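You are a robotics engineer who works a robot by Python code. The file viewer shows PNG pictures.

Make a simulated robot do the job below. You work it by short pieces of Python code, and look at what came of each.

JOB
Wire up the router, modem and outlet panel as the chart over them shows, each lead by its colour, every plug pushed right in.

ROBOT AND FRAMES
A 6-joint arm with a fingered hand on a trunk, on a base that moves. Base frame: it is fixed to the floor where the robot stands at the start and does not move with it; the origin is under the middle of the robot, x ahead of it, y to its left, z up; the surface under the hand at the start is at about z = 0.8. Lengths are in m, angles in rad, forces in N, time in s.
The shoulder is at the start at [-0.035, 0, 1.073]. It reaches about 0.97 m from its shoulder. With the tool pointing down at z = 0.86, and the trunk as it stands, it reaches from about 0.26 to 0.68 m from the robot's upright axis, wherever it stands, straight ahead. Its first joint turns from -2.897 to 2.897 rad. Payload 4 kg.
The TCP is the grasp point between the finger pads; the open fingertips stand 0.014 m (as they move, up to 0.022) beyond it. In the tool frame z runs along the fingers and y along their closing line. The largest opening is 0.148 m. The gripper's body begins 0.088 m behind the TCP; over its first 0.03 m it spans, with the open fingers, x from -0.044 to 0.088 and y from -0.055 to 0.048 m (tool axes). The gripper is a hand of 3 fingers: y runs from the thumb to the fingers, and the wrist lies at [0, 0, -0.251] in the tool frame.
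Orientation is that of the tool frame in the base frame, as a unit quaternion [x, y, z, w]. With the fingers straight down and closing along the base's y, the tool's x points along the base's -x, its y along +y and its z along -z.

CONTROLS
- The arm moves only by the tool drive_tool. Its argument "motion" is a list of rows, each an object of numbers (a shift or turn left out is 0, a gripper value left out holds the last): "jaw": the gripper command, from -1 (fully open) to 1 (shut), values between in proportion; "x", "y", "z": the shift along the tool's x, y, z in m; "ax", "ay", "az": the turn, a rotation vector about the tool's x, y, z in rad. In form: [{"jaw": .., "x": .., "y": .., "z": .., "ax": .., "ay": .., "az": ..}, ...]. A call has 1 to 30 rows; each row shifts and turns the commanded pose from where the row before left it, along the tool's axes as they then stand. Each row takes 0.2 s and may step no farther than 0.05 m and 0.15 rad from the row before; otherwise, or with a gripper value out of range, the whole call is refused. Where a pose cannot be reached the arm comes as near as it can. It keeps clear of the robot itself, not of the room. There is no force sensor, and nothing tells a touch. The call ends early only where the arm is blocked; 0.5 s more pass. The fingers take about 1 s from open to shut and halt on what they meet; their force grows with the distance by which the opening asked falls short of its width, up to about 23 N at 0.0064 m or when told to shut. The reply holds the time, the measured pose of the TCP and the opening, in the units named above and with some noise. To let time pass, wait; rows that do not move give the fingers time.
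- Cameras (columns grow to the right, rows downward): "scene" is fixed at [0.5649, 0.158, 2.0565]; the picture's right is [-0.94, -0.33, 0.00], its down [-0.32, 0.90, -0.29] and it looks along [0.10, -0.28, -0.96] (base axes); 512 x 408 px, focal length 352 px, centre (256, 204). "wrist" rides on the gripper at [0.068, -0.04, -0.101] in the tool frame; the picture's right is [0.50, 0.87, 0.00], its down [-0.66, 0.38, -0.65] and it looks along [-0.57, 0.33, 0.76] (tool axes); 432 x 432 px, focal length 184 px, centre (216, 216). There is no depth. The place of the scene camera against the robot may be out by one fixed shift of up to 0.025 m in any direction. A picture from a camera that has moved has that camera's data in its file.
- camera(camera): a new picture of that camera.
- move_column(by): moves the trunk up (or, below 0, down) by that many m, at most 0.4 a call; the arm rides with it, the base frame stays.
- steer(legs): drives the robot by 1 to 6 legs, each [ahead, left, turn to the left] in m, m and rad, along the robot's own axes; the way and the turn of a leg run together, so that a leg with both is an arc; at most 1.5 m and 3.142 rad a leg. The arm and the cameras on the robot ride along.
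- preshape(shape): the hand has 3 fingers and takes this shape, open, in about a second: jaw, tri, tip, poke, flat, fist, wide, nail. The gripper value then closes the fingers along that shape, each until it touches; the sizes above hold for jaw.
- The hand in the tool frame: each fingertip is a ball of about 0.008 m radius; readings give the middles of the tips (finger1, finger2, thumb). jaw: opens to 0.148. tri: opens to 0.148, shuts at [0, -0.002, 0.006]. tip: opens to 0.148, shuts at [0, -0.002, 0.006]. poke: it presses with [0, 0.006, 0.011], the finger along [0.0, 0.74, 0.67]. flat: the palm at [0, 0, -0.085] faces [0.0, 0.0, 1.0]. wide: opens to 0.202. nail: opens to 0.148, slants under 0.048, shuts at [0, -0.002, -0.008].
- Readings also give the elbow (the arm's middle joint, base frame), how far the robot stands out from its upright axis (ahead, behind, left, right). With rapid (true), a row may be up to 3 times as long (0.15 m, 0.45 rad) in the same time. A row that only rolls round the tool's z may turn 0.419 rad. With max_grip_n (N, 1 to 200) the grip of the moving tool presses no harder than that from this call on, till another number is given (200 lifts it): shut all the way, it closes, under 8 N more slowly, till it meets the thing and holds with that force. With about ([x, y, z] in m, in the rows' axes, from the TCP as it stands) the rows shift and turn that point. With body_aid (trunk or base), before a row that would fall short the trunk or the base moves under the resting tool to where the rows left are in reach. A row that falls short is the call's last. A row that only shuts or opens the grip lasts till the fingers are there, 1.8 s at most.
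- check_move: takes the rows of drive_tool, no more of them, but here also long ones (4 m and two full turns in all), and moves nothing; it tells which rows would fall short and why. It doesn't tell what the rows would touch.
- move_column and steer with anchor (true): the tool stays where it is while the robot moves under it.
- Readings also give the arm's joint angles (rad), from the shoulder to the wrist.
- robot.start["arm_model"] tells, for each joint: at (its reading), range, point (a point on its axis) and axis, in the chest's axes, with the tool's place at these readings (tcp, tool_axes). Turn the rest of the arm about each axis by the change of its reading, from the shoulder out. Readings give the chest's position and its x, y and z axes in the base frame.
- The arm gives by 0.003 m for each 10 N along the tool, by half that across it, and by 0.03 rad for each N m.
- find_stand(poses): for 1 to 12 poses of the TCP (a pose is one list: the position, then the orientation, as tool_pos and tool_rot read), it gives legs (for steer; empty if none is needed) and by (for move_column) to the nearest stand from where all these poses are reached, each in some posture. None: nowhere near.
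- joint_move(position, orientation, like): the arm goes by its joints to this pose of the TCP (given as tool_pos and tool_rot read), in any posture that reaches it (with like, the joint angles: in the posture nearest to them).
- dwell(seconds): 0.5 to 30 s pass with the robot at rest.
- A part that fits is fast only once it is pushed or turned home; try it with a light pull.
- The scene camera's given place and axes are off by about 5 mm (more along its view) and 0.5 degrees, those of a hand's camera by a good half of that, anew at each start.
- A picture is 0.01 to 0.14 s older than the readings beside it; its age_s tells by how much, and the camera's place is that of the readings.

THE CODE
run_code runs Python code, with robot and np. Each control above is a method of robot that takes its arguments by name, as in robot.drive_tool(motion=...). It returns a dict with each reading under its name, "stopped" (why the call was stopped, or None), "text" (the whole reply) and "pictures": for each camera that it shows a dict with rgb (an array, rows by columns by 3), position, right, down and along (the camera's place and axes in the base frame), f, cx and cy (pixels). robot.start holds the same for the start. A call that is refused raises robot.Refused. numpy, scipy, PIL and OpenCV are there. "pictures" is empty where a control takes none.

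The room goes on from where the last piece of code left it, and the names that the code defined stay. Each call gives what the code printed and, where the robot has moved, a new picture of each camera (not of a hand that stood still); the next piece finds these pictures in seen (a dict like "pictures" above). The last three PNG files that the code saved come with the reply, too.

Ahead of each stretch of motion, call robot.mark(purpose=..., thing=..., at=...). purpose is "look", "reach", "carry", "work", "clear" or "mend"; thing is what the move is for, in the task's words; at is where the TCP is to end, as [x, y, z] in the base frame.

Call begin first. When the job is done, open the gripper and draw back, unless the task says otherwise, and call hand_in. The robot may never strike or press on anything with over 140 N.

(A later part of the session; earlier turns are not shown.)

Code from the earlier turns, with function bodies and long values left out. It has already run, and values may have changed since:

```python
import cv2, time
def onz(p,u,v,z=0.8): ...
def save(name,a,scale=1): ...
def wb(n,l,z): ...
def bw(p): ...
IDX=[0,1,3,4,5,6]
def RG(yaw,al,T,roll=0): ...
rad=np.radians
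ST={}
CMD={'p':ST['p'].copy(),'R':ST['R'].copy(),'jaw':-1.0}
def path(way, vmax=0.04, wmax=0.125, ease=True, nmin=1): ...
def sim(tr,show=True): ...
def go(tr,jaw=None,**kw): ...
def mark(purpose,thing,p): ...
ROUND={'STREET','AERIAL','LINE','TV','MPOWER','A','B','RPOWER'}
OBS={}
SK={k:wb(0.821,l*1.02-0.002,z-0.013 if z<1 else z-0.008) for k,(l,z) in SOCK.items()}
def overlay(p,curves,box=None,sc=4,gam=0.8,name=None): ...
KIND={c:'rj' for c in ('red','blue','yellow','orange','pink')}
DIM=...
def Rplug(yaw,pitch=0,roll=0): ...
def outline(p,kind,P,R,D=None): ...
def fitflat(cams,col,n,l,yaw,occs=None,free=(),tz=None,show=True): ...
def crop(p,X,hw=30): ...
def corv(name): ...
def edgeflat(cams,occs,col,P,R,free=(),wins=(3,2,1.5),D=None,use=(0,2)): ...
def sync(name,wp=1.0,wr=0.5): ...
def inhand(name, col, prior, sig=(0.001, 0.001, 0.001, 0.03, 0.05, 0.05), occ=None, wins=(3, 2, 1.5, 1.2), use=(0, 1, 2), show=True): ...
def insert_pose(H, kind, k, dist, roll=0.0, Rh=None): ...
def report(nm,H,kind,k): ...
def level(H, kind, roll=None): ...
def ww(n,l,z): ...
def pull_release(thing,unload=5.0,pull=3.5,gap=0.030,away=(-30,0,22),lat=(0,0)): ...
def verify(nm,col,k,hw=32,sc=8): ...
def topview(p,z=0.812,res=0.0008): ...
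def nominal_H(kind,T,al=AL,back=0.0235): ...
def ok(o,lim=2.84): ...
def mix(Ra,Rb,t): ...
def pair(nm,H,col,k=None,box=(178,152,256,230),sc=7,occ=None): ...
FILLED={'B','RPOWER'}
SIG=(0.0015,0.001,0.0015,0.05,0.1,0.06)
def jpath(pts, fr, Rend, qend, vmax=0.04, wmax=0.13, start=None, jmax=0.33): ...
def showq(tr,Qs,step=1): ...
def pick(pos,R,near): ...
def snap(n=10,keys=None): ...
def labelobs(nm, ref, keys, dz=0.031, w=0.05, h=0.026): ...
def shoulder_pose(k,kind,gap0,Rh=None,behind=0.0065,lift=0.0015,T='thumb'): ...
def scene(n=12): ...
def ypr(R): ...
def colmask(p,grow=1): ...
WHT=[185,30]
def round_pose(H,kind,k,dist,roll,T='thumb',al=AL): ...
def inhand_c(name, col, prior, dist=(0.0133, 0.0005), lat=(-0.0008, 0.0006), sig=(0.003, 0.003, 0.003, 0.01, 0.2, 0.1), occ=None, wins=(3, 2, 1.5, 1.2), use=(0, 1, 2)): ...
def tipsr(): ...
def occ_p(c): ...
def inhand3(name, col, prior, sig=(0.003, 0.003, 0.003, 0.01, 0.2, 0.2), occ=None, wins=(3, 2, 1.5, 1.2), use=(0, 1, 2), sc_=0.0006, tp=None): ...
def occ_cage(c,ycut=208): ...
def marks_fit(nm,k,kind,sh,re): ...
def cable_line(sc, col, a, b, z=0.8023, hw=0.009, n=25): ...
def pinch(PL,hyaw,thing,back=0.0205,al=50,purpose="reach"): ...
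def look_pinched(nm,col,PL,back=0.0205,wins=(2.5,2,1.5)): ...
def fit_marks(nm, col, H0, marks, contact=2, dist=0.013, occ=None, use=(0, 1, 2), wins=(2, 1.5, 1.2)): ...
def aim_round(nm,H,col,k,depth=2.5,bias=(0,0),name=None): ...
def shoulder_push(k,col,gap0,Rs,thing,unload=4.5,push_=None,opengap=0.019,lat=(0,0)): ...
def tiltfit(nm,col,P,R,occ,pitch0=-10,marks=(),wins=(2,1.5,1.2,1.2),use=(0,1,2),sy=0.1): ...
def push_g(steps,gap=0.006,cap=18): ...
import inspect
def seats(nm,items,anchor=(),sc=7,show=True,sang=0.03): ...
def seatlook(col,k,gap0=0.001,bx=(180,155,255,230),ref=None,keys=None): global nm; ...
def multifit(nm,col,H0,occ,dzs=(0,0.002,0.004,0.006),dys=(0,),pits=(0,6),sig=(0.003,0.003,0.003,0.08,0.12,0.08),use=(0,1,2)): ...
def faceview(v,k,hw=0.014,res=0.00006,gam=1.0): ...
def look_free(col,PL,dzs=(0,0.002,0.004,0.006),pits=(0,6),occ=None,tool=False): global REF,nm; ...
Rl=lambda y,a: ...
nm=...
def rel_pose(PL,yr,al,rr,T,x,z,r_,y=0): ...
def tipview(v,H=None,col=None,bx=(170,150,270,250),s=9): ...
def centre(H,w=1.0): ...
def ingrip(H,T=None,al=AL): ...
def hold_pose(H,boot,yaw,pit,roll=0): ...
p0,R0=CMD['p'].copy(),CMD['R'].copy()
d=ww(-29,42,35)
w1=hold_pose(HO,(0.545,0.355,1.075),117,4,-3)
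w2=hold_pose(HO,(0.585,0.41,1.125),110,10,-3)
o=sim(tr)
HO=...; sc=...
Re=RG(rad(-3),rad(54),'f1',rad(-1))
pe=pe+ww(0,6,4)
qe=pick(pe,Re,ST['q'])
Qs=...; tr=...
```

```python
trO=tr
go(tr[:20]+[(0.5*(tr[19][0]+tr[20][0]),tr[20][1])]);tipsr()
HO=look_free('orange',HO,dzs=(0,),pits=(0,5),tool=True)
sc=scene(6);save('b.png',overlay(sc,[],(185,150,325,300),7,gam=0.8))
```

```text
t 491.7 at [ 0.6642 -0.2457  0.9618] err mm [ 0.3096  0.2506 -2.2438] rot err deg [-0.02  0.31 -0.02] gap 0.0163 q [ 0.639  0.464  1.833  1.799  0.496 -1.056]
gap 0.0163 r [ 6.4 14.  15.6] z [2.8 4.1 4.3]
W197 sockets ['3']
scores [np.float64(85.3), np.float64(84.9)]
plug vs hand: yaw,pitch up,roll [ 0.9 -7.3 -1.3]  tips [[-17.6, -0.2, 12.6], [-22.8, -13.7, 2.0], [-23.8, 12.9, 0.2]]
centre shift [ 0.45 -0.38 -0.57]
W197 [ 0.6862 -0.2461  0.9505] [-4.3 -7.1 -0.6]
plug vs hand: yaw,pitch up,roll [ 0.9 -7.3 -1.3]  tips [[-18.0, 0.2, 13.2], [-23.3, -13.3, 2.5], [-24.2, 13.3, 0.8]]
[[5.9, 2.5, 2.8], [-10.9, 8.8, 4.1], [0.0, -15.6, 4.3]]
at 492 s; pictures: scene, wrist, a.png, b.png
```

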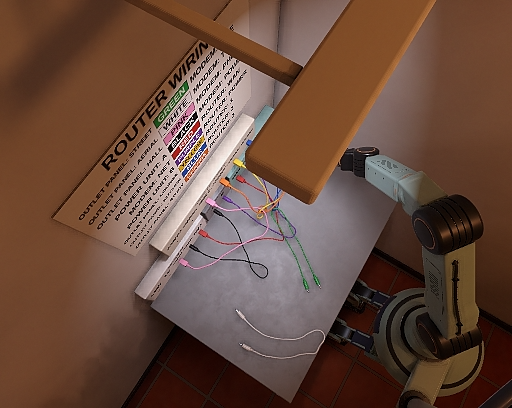

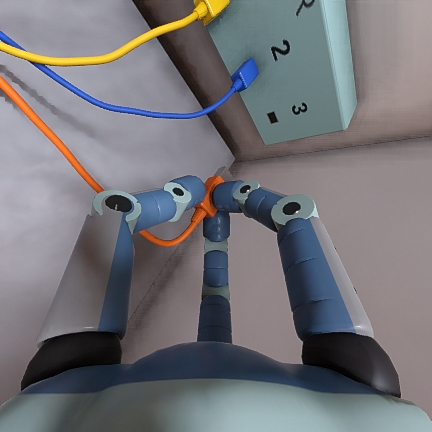

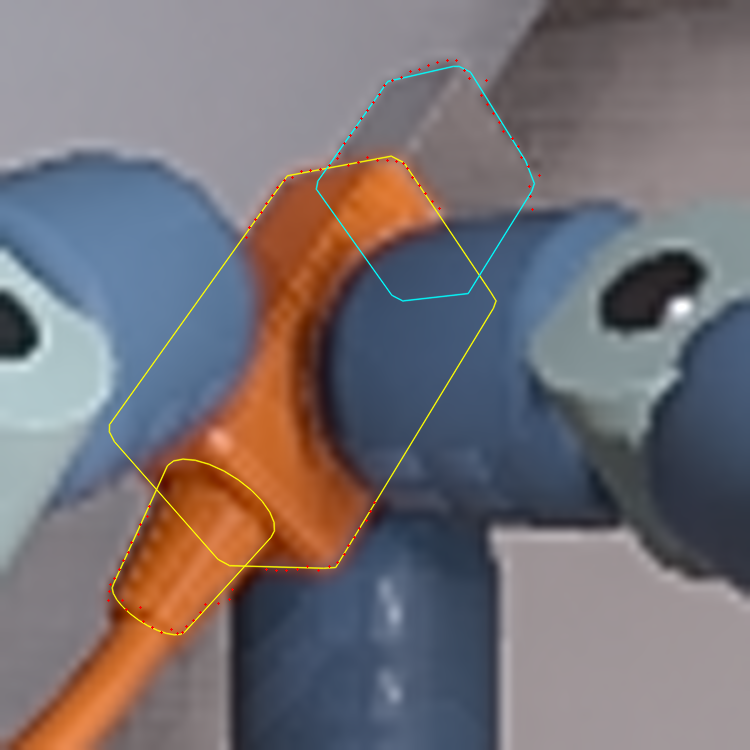

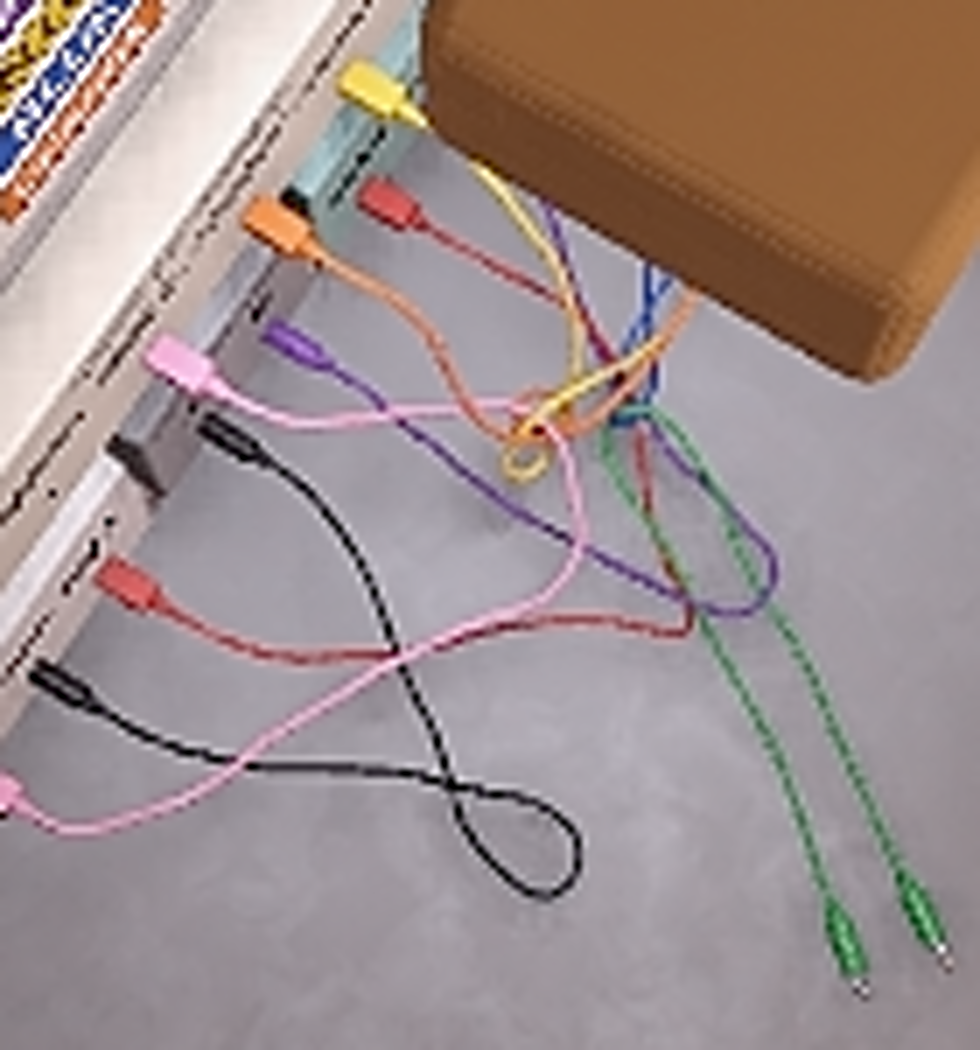

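```python
c=corv(nm);print('corner',bw(onz(c,234,161,0.8)),'junction',bw(onz(c,140,290,0.8)))
ls=[(np.array([wb(n,l,0.8) for n in np.linspace(0.5,0.85,8)]),col) for l,col in ((-0.35,(0,255,0)),(-0.38,(255,255,0)))]
ls+=[(np.array([wb(0.85,l,z) for z in np.linspace(0.8,1.05,8)]),col) for l,col in ((-0.35,(0,255,0)),(-0.38,(255,255,0)))]
save('b.png',overlay(c,ls,(110,90,432,340),4,gam=0.8))
sync(nm,1.0)
Rp=Rplug(rad(-2),rad(-1),0);Re=Rp@HO[1].T;pe,_=insert_pose(HO,'rj','3',0.015,Rh=Re)
tr=path([(wb(0.715,-0.266,0.948),mix(CMD['R'],Re,0.6)),(pe,Re)],vmax=0.025);o=sim(tr);print(ok(o))
```

```text
corner [ 0.8394 -0.3438  0.8   ] junction [ 0.5636 -0.3334  0.8   ]
sync mm [ 0.4989  0.5974 -0.5967] deg [-0.06  0.29  0.  ]
[[ 0.64  0.5   1.79  1.8   0.51 -1.06  0.    0.68 -0.25  0.96  0.48 -0.24  1.12]
 [ 0.64  0.56  1.71  1.81  0.52 -1.06  0.    0.7  -0.26  0.95  0.5  -0.25  1.11]
 [ 0.63  0.62  1.63  1.82  0.53 -1.06  0.    0.72 -0.27  0.95  0.52 -0.26  1.09]
 [ 0.61  0.67  1.54  1.81  0.53 -1.03  0.    0.74 -0.27  0.94  0.54 -0.26  1.08]
 [ 0.6   0.71  1.48  1.8   0.53 -1.01  0.    0.76 -0.27  0.94  0.55 -0.27  1.08]
 [ 0.6   0.73  1.46  1.8   0.52 -1.    0.    0.77 -0.27  0.94  0.56 -0.27  1.07]]
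True
at 492 s; pictures: b.png
```

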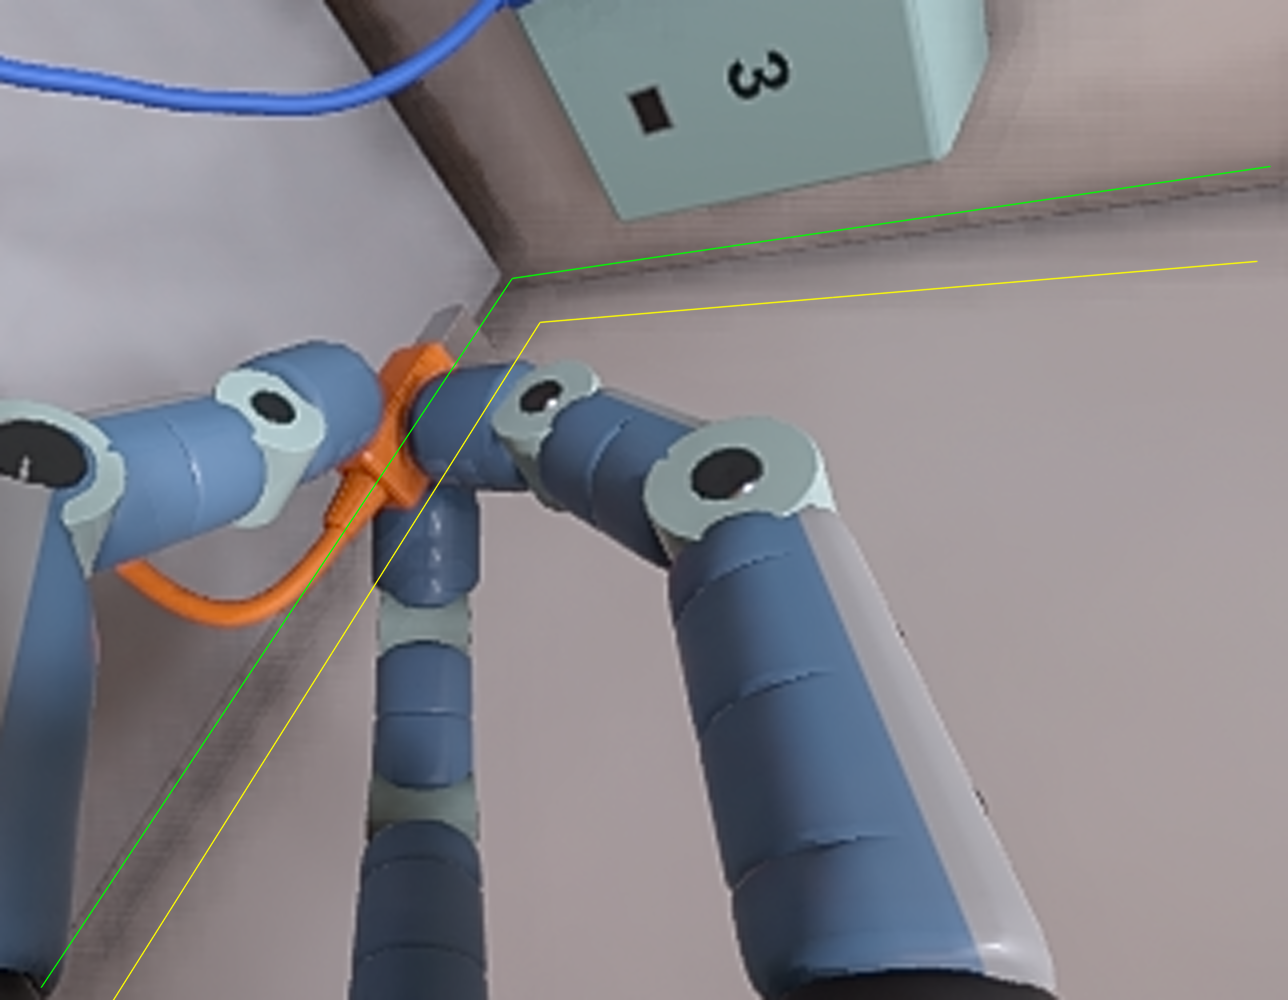

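```python
go(tr);tipsr()
nm=snap(12);c=corv(nm);occ=colmask(c,1)
Hn=multifit(nm,'orange',HO,occ,dzs=(0,),pits=(0,5));report(nm,Hn,'rj','3');ingrip(Hn)
save('a.png',pair(nm,Hn,'orange','3',(180,135,265,230),7,occ));HU=centre(Hn);report(nm,HU,'rj','3')
```

```text
t 493.3 at [ 0.7659 -0.2732  0.936 ] err mm [-0.4792  0.2475  0.2842] rot err deg [-0.03  0.07 -0.18] gap 0.0162 q [ 0.597  0.728  1.464  1.81   0.525 -1.012]
gap 0.0162 r [ 5.6 14.5 15.6] z [0.4 5.  4.3]
W198 sockets ['3']
scores [np.float64(66.4), np.float64(65.3)]
W198 tip-socket mm (in,left,up) [-16.12  -2.36  -2.13] yaw,pitch up,roll deg [-4.5 -4.8  1.3]
plug vs hand: yaw,pitch up,roll [ -1.1 -11.   -0.2]  tips [[-22.3, 1.7, 15.1], [-23.8, -12.5, 2.5], [-25.6, 14.1, 1.5]]
centre shift [-1.03  0.79  1.1 ]
W198 tip-socket mm (in,left,up) [-16.98  -1.53  -0.93] yaw,pitch up,roll deg [-4.5 -4.8  1.3]
at 496 s; pictures: scene, wrist, a.png
```

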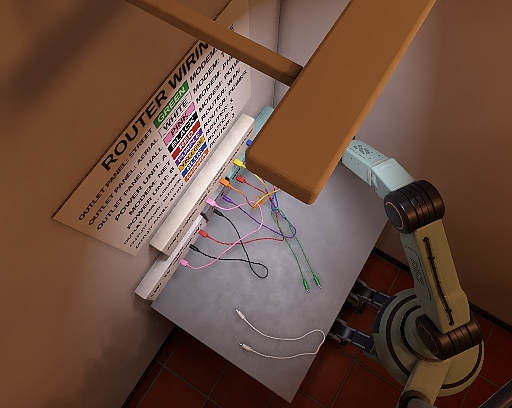

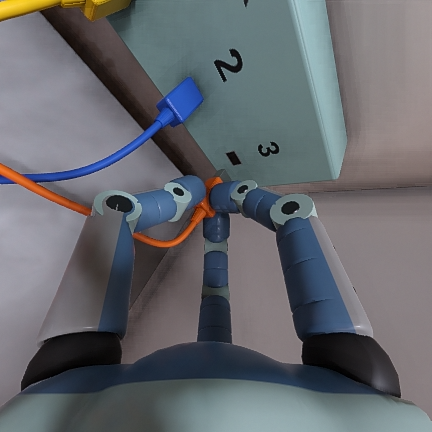

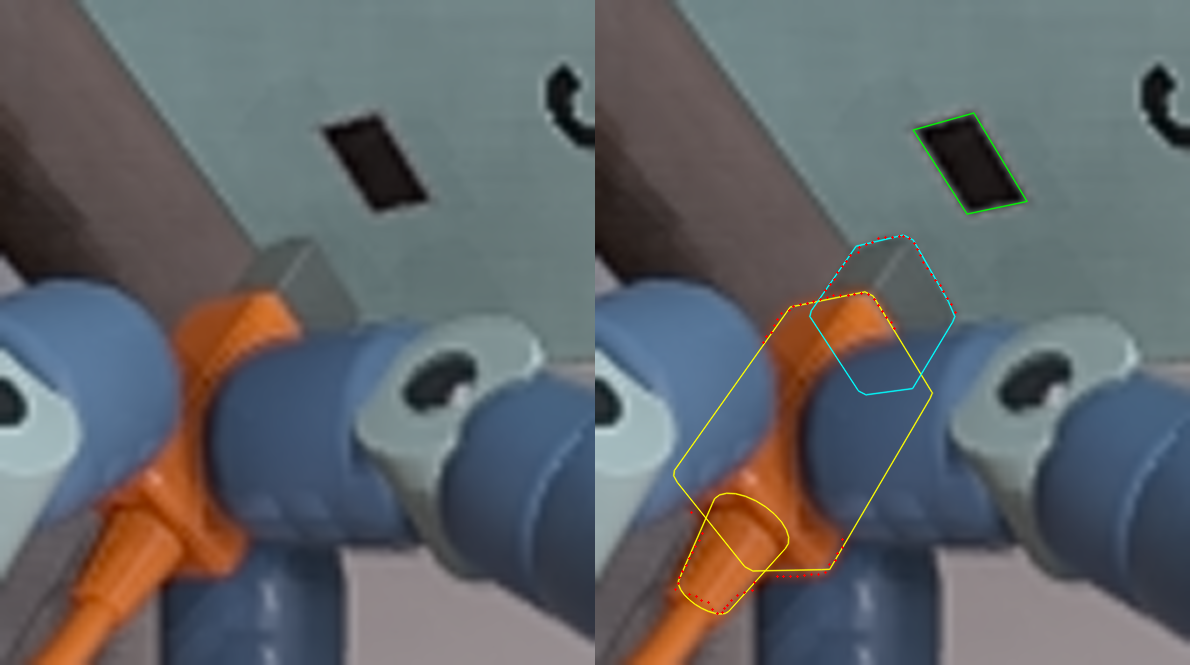

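```python
def refit(col,k,H,ref=None,wins=(2.5,1.5,1.2),keys=[]):
    global nm
    nm=snap(8,keys=keys)
    if ref: labelobs(nm,ref,[k])
    c=corv(nm);occ=colmask(c,1)
    Hn=inhand(nm,col,H,sig=SIG,occ=occ,wins=wins);HU=centre(Hn);e=report(nm,HU,KIND[col],k);return Hn,HU,e
sync(nm,1.0)
Rl=insert_pose(HU,'rj','3',0)[1];R1=mix(CMD['R'],Rl,0.8);p1,_=insert_pose(HU,'rj','3',0.007,Rh=R1)
tr=[(0.5*(CMD['p']+p1),mix(CMD['R'],R1,0.55)),(p1,R1)];print('wrist',bw(p1-0.251*R1[:,2]))
if ok(sim(tr,False)):
    go(tr);tipsr();Hn,HU,e=refit('orange','3',HU,'W198');save('b.png',pair(nm,Hn,'orange','3',(190,150,260,225),8,colmask(corv(nm),1)))
    if np.abs(e[1:]).max()<0.004:
        sync(nm,1.0,0);R1=CMD['R'];p1,_=insert_pose(HU,'rj','3',0.0,Rh=R1)
        mark("work","orange lead's plug into router socket 3",p1+ww(13,0,0))
        go([(p1+ww(-3.5,0,0),R1),(p1+ww(-1.5,0,0),R1),(p1+ww(2.2,0,0),R1)])
        Hn3,HU3,e=refit('orange','3',HU,'W198');save('a.png',pair(nm,Hn3,'orange','3',(195,152,250,207),11,colmask(corv(nm),1)));tipsr()
```

```text
sync mm [-1.664  -0.2474  1.5469] deg [-0.05  0.05 -0.18]
wrist [ 0.5564 -0.2775  1.061 ]
t 496.6 at [ 0.7739 -0.275   0.9344] err mm [ 0.0353 -0.762  -1.3683] rot err deg [ 0.04 -0.1   0.25] gap 0.0161 q [ 0.611  0.771  1.431  1.871  0.616 -1.126]
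gap 0.0161 r [ 6.1 14.5 15. ] z [0.4 5.  4.7]
W199 sockets []
in hand: shift mm [ 0.67 -0.66 -0.66] roll,pitchdown,yaw deg [-0.1  0.5 -0.3] n 91 rms px 0.25
centre shift [-0.65  0.49  0.68]
W199 tip-socket mm (in,left,up) [-6.54 -0.69 -0.49] yaw,pitch up,roll deg [-1.  -1.3  0.2]
sync mm [ 0.4157 -0.4775 -0.3026] deg [-0.   -0.11  0.25]
t 497.8 at [ 0.7825 -0.2733  0.9345] err mm [-0.5892  0.4417 -1.538 ] rot err deg [ 0.04 -0.1   0.25] gap 0.0162 q [ 0.602  0.785  1.396  1.852  0.602 -1.096]
W200 sockets []
in hand: shift mm [ 0.14 -0.56 -0.6 ] roll,pitchdown,yaw deg [-0.5 -0.4  1.1] n 89 rms px 0.22
centre shift [-0.74  0.58  0.81]
W200 tip-socket mm (in,left,up) [2.19 0.66 0.21] yaw,pitch up,roll deg [ 0.  -0.9 -0.2]
gap 0.0162 r [ 5.  14.3 15.4] z [1.1 4.6 5. ]
at 498 s; pictures: scene, wrist, b.png, a.png
```

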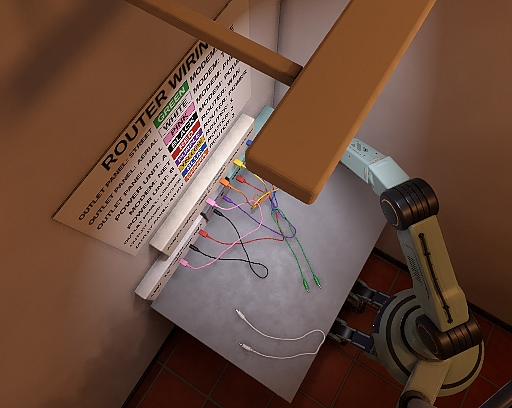

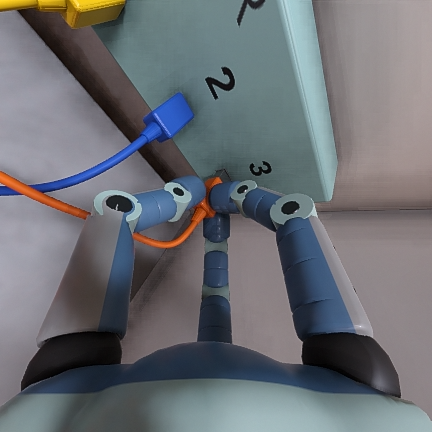

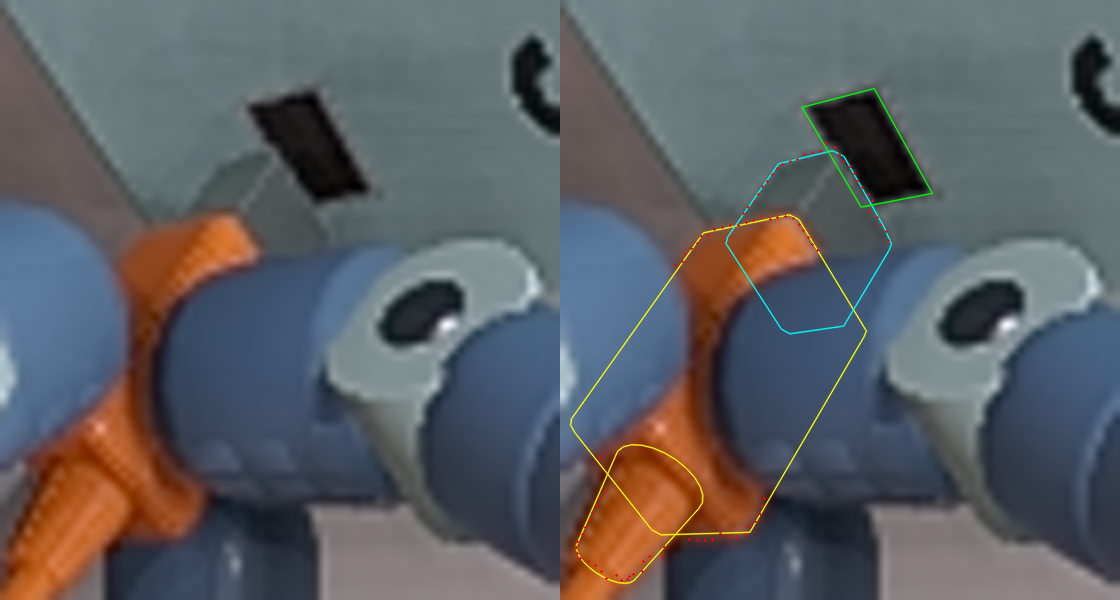

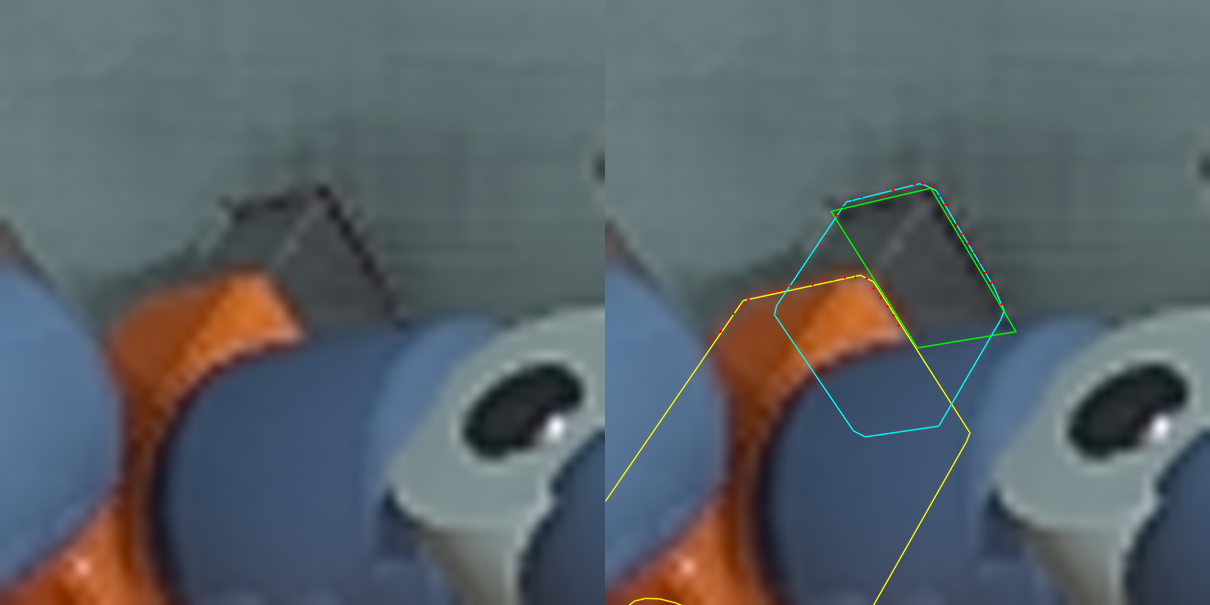

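```python
push_g([(0.5,0,0.1),(3,0,0.3),(8,0,0.3),(13,0,0),(18,0,-0.6)],gap=0.008)
seatlook('orange','3',bx=(182,155,257,230),ref='W198')
```

```text
t 499.3 at [ 0.7948 -0.274   0.9342] err mm [-6.2299 -0.3623 -1.238 ] rot err deg [ 0.04 -0.1   0.25] gap 0.0171 q [ 0.588  0.812  1.337  1.815  0.581 -1.042]
W201 sockets []
gap 0.0171 r [ 3.7 13.4 15.1] z [-0.9  5.8  5.3]
label 3 poor 0.4
0
[array([-21.7,   0.9,  14.3]), array([-20.4, -12.3,   2.9]), array([-21.6,  13.4,   2.3])]
sync mm [-5.8063 -0.303   0.2948] deg [ 0.09 -0.04  0.18]
W201 3 gap mm 1.1 +- 0.46 yaw,pitch up [-0.1 -0.5] [1.1 1.7] off [ 0.09 -0.25] n 57 rms 0.26
at 499 s; pictures: scene, wrist, a.png
```

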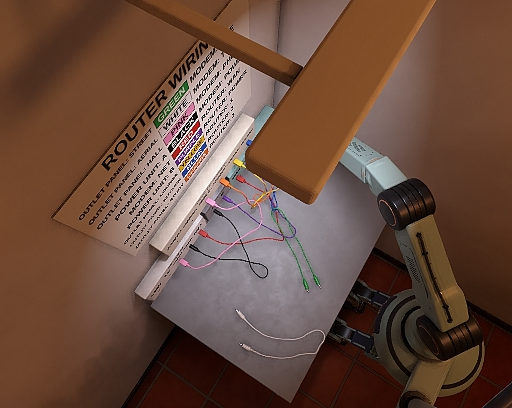

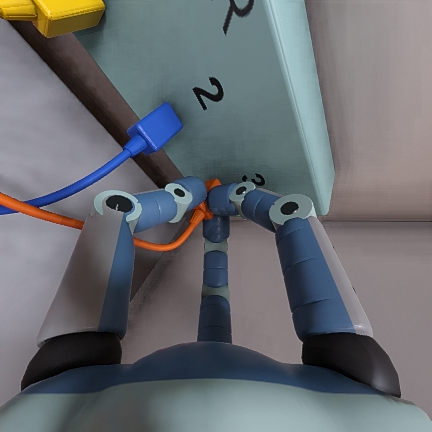

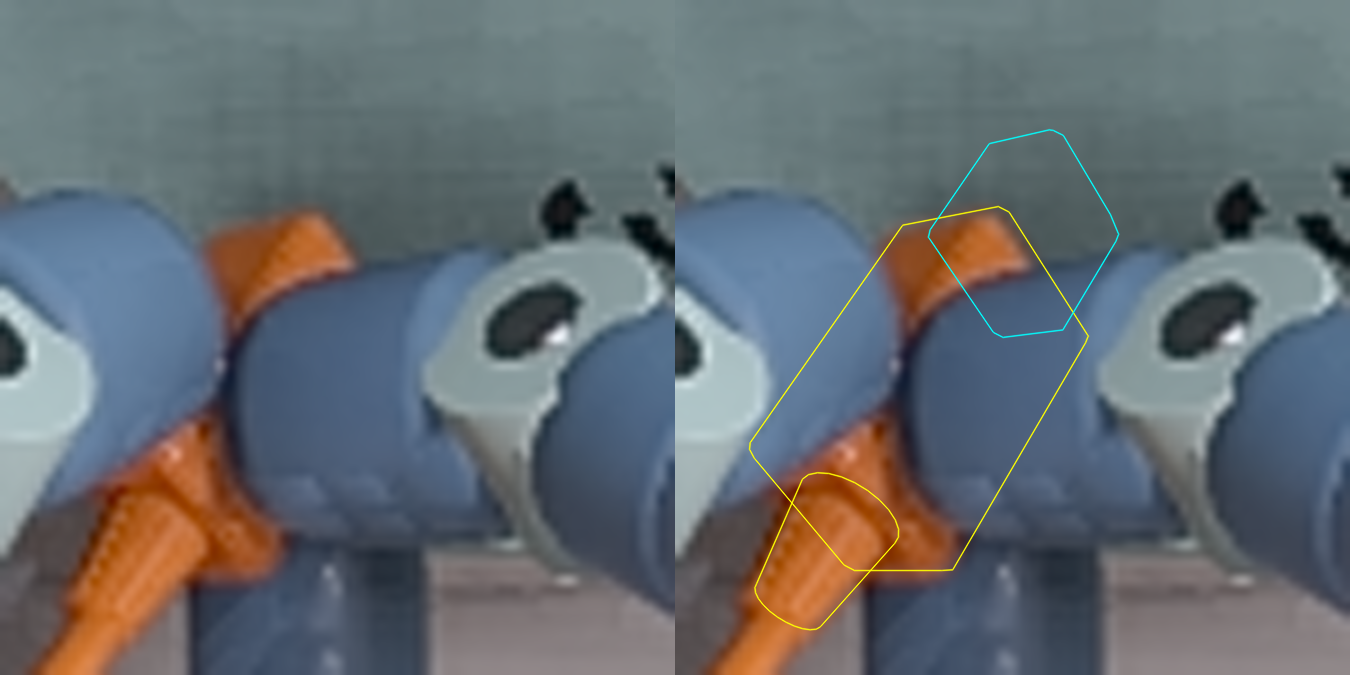

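```python
pull_release("orange plug in router socket 3",5.5,2.5,gap=0.028,away=(-28,5,26))
nm=snap(10);print(labelobs(nm,'W198',['3']))
x=seats(nm,[('orange','3'),('blue','2'),('yellow','1')],show=False,sang=0.02)
save('a.png',np.hstack([verify(nm,'orange','3',sc=6),cv2.resize(faceview(nm,'3'),(448,384))]))
sc=scene(16);save('b.png',topview(sc))
```

```text
t 500.2 at [ 0.7946 -0.2729  0.9348] err mm [ 1.5242  0.7751 -0.638 ] rot err deg [ 0.19 -0.3   0.36] gap 0.0168 q [ 0.592  0.805  1.356  1.836  0.59  -1.066]
t 501.3 at [ 0.7637 -0.2676  0.9585] err mm [-1.3079  1.3458 -2.938 ] rot err deg [ 0.12 -0.25  0.19] gap 0.0281 q [ 0.616  0.703  1.485  1.85   0.614 -1.103]
W202 sockets []
label 3 poor 0.74
0
cam [ 0.04  0.23 -0.13  0.53  0.06  0.71]
3 orange gap 1.18 +- 1.3 yaw,pitch [-1.3  0.2] n 68
2 blue gap 1.52 +- 1.31 yaw,pitch [-0.9 -0.5] n 99
1 yellow gap 1.9 +- 1.29 yaw,pitch [-1.3 -1.3] n 153
at 501 s; pictures: scene, wrist, a.png, b.png
```

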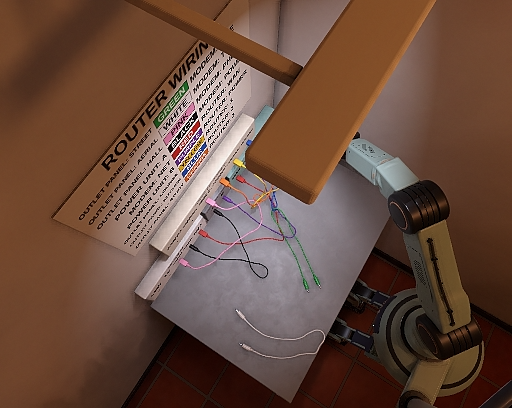

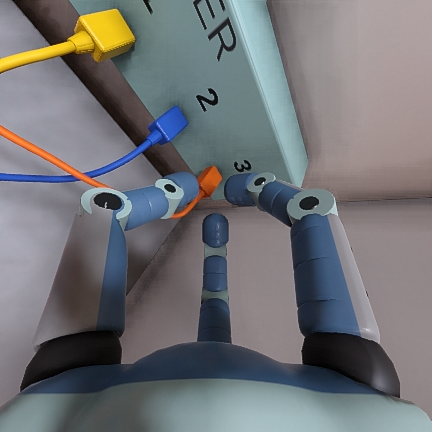

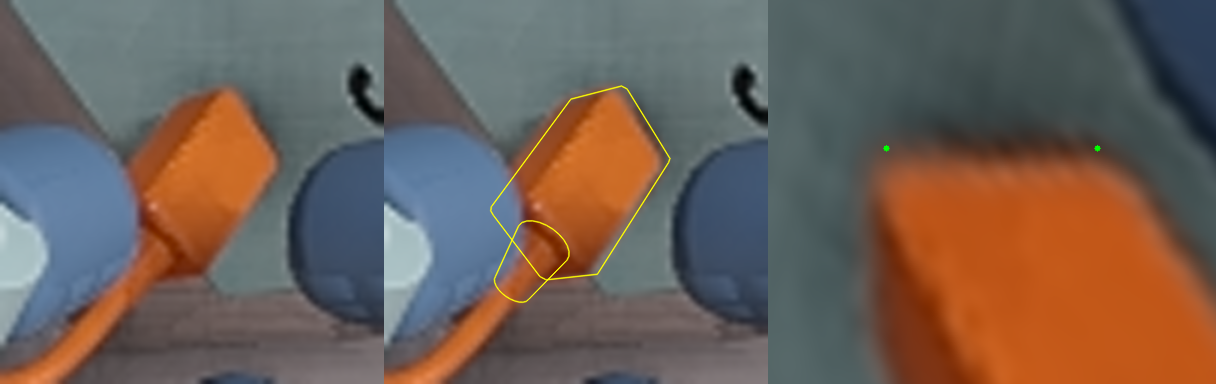

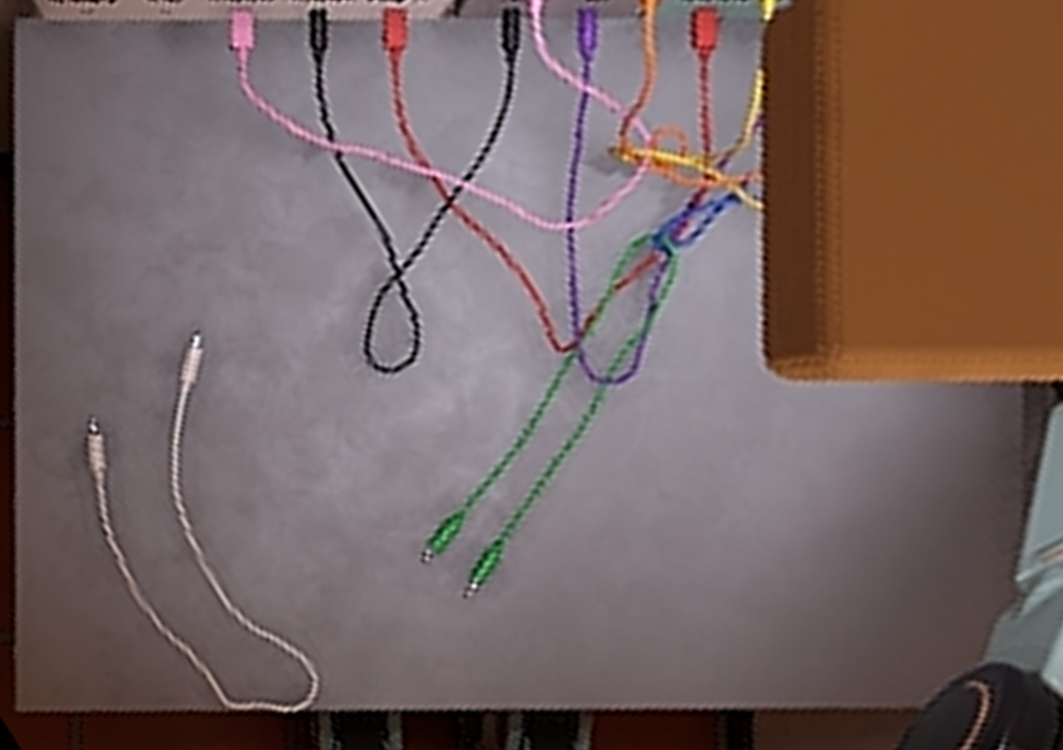

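```python
FILLED.add('3');TT='thumb'
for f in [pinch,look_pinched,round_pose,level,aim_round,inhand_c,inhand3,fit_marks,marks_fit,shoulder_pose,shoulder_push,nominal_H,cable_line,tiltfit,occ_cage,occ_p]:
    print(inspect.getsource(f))
print(WHT,ROUND)
```

```text
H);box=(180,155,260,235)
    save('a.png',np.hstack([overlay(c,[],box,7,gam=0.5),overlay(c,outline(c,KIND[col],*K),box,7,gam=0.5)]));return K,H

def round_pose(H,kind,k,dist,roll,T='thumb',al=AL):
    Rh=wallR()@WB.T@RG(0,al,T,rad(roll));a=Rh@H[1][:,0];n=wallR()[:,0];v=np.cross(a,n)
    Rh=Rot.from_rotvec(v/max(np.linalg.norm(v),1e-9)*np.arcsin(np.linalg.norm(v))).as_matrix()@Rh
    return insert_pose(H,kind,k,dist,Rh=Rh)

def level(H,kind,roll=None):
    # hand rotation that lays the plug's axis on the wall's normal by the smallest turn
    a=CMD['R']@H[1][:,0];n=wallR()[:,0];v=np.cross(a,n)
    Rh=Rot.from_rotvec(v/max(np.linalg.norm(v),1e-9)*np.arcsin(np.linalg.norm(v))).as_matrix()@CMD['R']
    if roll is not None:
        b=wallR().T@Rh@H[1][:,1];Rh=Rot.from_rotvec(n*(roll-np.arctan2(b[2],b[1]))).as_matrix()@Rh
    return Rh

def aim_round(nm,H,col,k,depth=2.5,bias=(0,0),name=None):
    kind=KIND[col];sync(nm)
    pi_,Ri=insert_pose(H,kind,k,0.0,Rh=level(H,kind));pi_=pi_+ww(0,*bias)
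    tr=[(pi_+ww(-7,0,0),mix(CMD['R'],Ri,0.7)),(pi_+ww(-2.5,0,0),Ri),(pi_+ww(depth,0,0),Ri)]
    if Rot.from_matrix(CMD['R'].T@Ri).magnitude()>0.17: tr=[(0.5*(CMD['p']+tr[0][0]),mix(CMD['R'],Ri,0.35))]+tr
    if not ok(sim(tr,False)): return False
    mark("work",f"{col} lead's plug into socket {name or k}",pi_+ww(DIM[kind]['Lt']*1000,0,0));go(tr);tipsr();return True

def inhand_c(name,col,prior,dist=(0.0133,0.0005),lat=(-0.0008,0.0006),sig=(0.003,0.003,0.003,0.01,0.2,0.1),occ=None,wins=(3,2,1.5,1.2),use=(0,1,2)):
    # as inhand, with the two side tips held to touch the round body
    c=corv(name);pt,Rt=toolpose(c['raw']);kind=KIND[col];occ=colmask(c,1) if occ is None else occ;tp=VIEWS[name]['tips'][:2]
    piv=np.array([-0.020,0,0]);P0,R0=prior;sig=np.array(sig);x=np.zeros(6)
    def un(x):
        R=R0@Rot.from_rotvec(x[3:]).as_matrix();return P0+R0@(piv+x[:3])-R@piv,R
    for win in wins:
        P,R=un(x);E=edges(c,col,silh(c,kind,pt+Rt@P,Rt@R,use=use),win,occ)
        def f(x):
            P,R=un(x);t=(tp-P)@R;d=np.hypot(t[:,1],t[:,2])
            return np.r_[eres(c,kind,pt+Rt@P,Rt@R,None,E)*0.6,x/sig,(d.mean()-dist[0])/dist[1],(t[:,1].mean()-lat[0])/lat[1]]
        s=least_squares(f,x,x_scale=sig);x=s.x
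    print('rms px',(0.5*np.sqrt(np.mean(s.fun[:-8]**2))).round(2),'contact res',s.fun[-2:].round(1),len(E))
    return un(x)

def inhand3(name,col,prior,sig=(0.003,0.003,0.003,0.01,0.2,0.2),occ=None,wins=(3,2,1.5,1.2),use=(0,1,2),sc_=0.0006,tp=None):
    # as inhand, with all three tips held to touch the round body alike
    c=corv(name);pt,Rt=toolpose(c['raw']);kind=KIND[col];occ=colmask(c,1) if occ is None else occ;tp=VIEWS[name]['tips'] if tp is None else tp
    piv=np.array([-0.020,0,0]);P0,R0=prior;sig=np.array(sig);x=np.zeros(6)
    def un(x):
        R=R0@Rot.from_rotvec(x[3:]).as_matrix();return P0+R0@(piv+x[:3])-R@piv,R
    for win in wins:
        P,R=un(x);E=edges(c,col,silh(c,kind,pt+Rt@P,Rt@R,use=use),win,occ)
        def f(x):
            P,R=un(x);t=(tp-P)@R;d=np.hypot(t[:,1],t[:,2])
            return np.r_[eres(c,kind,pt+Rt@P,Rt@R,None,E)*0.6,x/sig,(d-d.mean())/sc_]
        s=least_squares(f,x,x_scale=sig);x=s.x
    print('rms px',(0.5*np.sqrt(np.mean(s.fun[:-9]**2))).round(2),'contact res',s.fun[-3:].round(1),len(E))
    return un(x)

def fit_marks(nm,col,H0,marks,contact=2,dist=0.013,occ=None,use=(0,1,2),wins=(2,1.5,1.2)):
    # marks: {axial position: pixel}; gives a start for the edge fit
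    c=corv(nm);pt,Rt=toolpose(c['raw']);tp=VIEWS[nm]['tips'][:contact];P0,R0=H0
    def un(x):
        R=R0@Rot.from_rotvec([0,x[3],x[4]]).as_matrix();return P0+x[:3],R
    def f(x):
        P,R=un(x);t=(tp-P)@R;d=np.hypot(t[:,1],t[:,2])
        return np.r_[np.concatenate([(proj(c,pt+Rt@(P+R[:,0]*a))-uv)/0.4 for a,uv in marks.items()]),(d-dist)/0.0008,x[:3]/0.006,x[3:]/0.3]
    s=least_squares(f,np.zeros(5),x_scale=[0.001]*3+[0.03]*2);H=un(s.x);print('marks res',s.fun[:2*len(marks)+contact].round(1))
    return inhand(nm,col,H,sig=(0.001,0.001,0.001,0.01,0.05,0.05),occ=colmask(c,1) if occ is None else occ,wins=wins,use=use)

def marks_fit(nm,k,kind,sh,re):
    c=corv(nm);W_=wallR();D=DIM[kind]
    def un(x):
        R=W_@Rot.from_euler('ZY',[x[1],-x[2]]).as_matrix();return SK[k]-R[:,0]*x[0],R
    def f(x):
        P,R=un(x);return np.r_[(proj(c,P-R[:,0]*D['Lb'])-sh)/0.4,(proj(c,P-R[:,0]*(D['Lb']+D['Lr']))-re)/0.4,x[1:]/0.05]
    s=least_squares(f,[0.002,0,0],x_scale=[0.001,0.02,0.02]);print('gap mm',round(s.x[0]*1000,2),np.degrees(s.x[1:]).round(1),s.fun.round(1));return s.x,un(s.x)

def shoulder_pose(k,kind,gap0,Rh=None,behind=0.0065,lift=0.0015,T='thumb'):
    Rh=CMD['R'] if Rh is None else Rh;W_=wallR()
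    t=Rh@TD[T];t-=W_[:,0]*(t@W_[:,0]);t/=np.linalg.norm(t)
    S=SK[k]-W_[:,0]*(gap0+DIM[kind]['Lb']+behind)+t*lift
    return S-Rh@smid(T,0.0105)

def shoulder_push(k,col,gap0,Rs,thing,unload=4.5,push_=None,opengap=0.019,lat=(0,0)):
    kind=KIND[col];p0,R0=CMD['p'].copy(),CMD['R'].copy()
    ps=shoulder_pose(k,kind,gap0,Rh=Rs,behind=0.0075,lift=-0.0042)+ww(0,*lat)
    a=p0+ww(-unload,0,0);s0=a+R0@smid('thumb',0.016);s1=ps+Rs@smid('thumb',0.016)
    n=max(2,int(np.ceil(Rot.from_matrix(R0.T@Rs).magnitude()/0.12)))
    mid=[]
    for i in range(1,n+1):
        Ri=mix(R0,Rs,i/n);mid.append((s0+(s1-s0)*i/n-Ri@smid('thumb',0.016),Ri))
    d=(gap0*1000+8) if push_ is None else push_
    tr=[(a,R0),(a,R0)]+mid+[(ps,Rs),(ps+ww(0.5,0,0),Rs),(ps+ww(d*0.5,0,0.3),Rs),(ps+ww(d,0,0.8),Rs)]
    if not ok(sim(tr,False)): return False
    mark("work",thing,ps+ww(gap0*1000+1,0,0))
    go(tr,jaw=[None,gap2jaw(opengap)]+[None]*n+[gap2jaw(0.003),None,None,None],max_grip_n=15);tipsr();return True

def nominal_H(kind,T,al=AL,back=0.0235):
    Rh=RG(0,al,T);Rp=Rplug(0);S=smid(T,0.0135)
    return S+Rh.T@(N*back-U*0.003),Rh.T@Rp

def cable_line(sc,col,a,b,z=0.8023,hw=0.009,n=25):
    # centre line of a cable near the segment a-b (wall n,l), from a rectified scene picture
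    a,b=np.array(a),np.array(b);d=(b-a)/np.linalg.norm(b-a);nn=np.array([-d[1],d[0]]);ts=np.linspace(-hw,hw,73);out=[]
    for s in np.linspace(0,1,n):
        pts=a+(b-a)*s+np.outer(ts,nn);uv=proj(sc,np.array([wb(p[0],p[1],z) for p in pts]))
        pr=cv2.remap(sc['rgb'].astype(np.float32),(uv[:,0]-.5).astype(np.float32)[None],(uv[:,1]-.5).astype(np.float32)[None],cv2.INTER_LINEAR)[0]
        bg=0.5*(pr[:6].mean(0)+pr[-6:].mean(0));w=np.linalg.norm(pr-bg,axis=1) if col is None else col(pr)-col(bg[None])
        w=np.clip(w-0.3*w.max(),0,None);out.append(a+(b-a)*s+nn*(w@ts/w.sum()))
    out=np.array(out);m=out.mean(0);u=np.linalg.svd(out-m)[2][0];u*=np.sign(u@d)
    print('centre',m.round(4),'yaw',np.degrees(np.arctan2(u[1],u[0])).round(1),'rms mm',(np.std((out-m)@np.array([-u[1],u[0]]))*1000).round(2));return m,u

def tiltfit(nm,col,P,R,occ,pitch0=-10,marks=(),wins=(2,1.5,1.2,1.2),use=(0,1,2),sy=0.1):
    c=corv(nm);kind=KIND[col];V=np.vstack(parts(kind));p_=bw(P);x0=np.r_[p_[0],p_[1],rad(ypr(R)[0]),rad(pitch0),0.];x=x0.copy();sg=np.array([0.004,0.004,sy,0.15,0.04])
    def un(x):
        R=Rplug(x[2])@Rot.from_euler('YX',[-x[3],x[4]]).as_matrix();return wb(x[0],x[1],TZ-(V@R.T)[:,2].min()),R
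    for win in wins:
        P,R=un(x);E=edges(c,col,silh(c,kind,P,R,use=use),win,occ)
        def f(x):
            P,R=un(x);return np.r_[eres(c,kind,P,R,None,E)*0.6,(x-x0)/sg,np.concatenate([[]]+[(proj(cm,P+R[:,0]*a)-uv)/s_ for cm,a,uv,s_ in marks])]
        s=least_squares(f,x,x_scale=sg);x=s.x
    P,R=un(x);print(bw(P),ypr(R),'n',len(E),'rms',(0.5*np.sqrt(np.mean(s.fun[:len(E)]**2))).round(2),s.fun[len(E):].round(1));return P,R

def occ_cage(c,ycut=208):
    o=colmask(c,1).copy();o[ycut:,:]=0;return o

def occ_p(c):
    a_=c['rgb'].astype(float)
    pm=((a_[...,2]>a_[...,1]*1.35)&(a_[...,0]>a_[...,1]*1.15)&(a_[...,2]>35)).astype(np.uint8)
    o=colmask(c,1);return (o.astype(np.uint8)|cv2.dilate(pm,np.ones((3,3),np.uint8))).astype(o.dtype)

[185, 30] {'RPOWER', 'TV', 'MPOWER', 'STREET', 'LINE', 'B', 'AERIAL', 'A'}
at 501 s; pictures: none, as the robot has not moved
```

```python
ims=[]
for v in ('W191','W192','W193'):
    c=corv(v)
    for X in (wb(0.56,0.327,0.8065),):
        ims.append(overlay(c,[],crop(c,X,36),7,gam=0.7))
c=corv('W186');ims2=[overlay(c,[],(360,235,420,305),8,gam=0.7)];c=corv('W187');ims2.append(overlay(c,[],(362,245,432,315),8,gam=0.7))
save('a.png',np.hstack(ims));save('b.png',np.hstack(ims2))
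for v,k in (('W185','TV'),('W184','TV'),('W190','AERIAL'),('W190','STREET')): print(v,k,np.linalg.norm(corv(v)['position']-SK[k]).round(3))
```

```text
W185 TV 0.204
W184 TV 0.177
W190 AERIAL 0.336
W190 STREET 0.32
at 501 s; pictures: a.png, b.png
```

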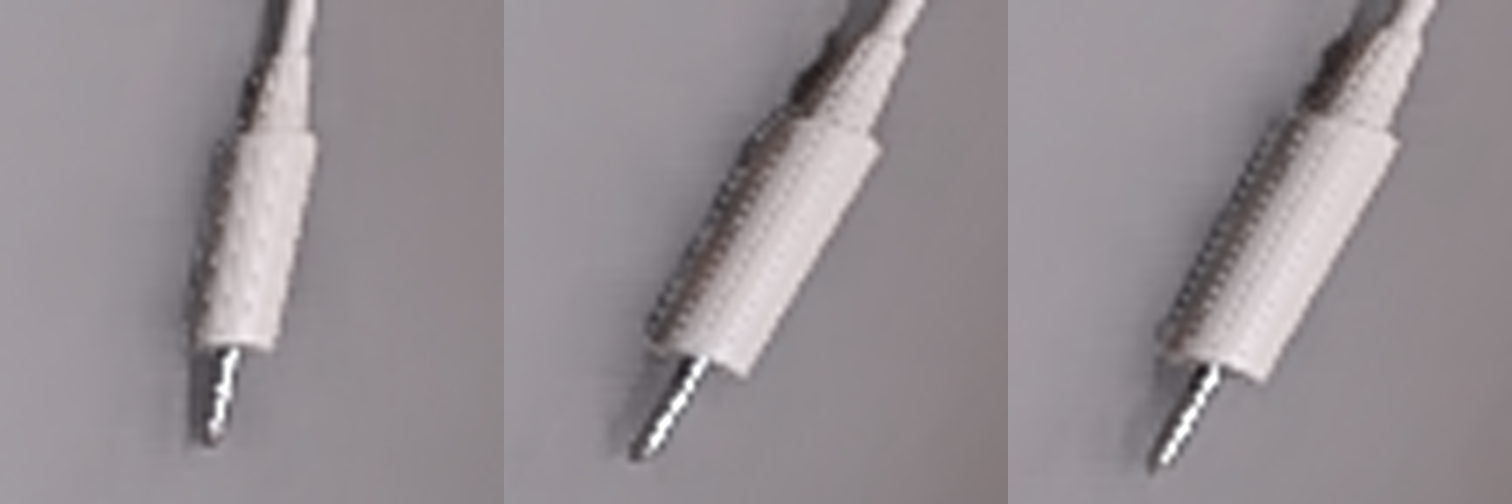

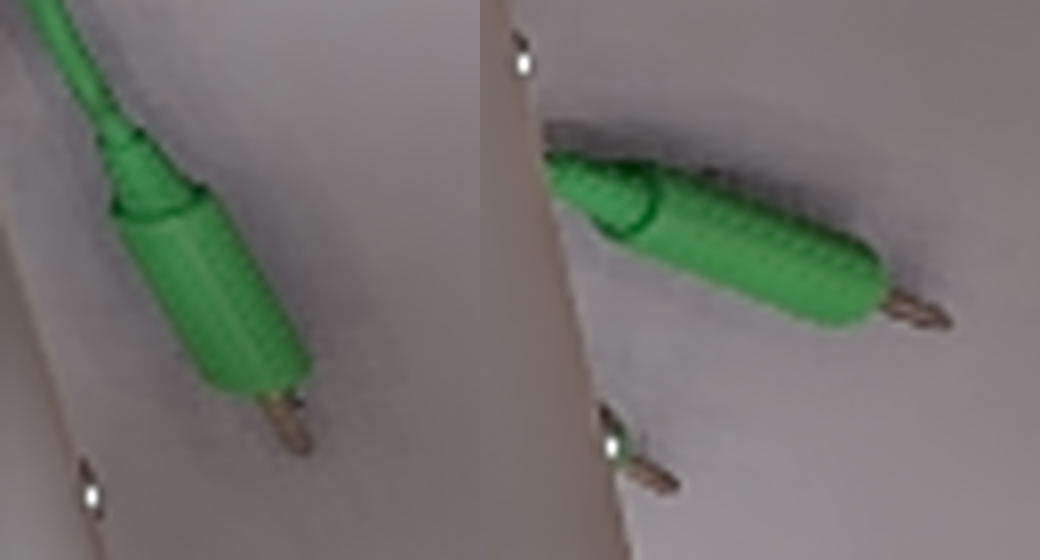

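```python
c1,c2=corv('W186'),corv('W187')
for cc,uv in ((c1,(393,281)),(c2,(412,281))): print(bw(onz(cc,*uv,0.806)))
cs=[corv(v) for v in ('W186','W187','W161')];os_=[colmask(c,2) for c in cs]
DIM['co']=dict(DIM['co'],w=0.0115,h=0.0115,tw=0.0035,th=0.0035,Lt=0.013)
P,R,D=fitflat(cs[:2],'green',0.385,0.101,rad(148),os_[:2],free=('Lb','w'))
P,R,D=edgeflat(cs,os_,'green',P,R,free=('Lb','w','Lt','tw','r0','r1','Lr'),use=(0,1,2),D=D,wins=(3,2,1.5,1.2))
save('a.png',np.hstack([overlay(c,outline(c,'co',P,R,D),crop(c,P-R[:,0]*0.012,34),8) for c in cs]))
```

```text
[0.3849 0.0975 0.806 ]
[0.382  0.0993 0.806 ]
green front at [0.3857 0.0987 0.8055] yaw 146.6 table 0.8 {'Lb': np.float64(27.0), 'w': np.float64(11.1), 'h': np.float64(11.1)} rms 0.135
green front [0.3857 0.0981 0.8064] yaw 146.7 table 0.8 {'Lb': 26.3, 'w': 12.7, 'Lt': 13.5, 'tw': 3.5, 'r0': 10.5, 'r1': 5.5, 'Lr': 12.0} rms px 0.21 [114, 123, 81]
at 501 s; pictures: a.png
```

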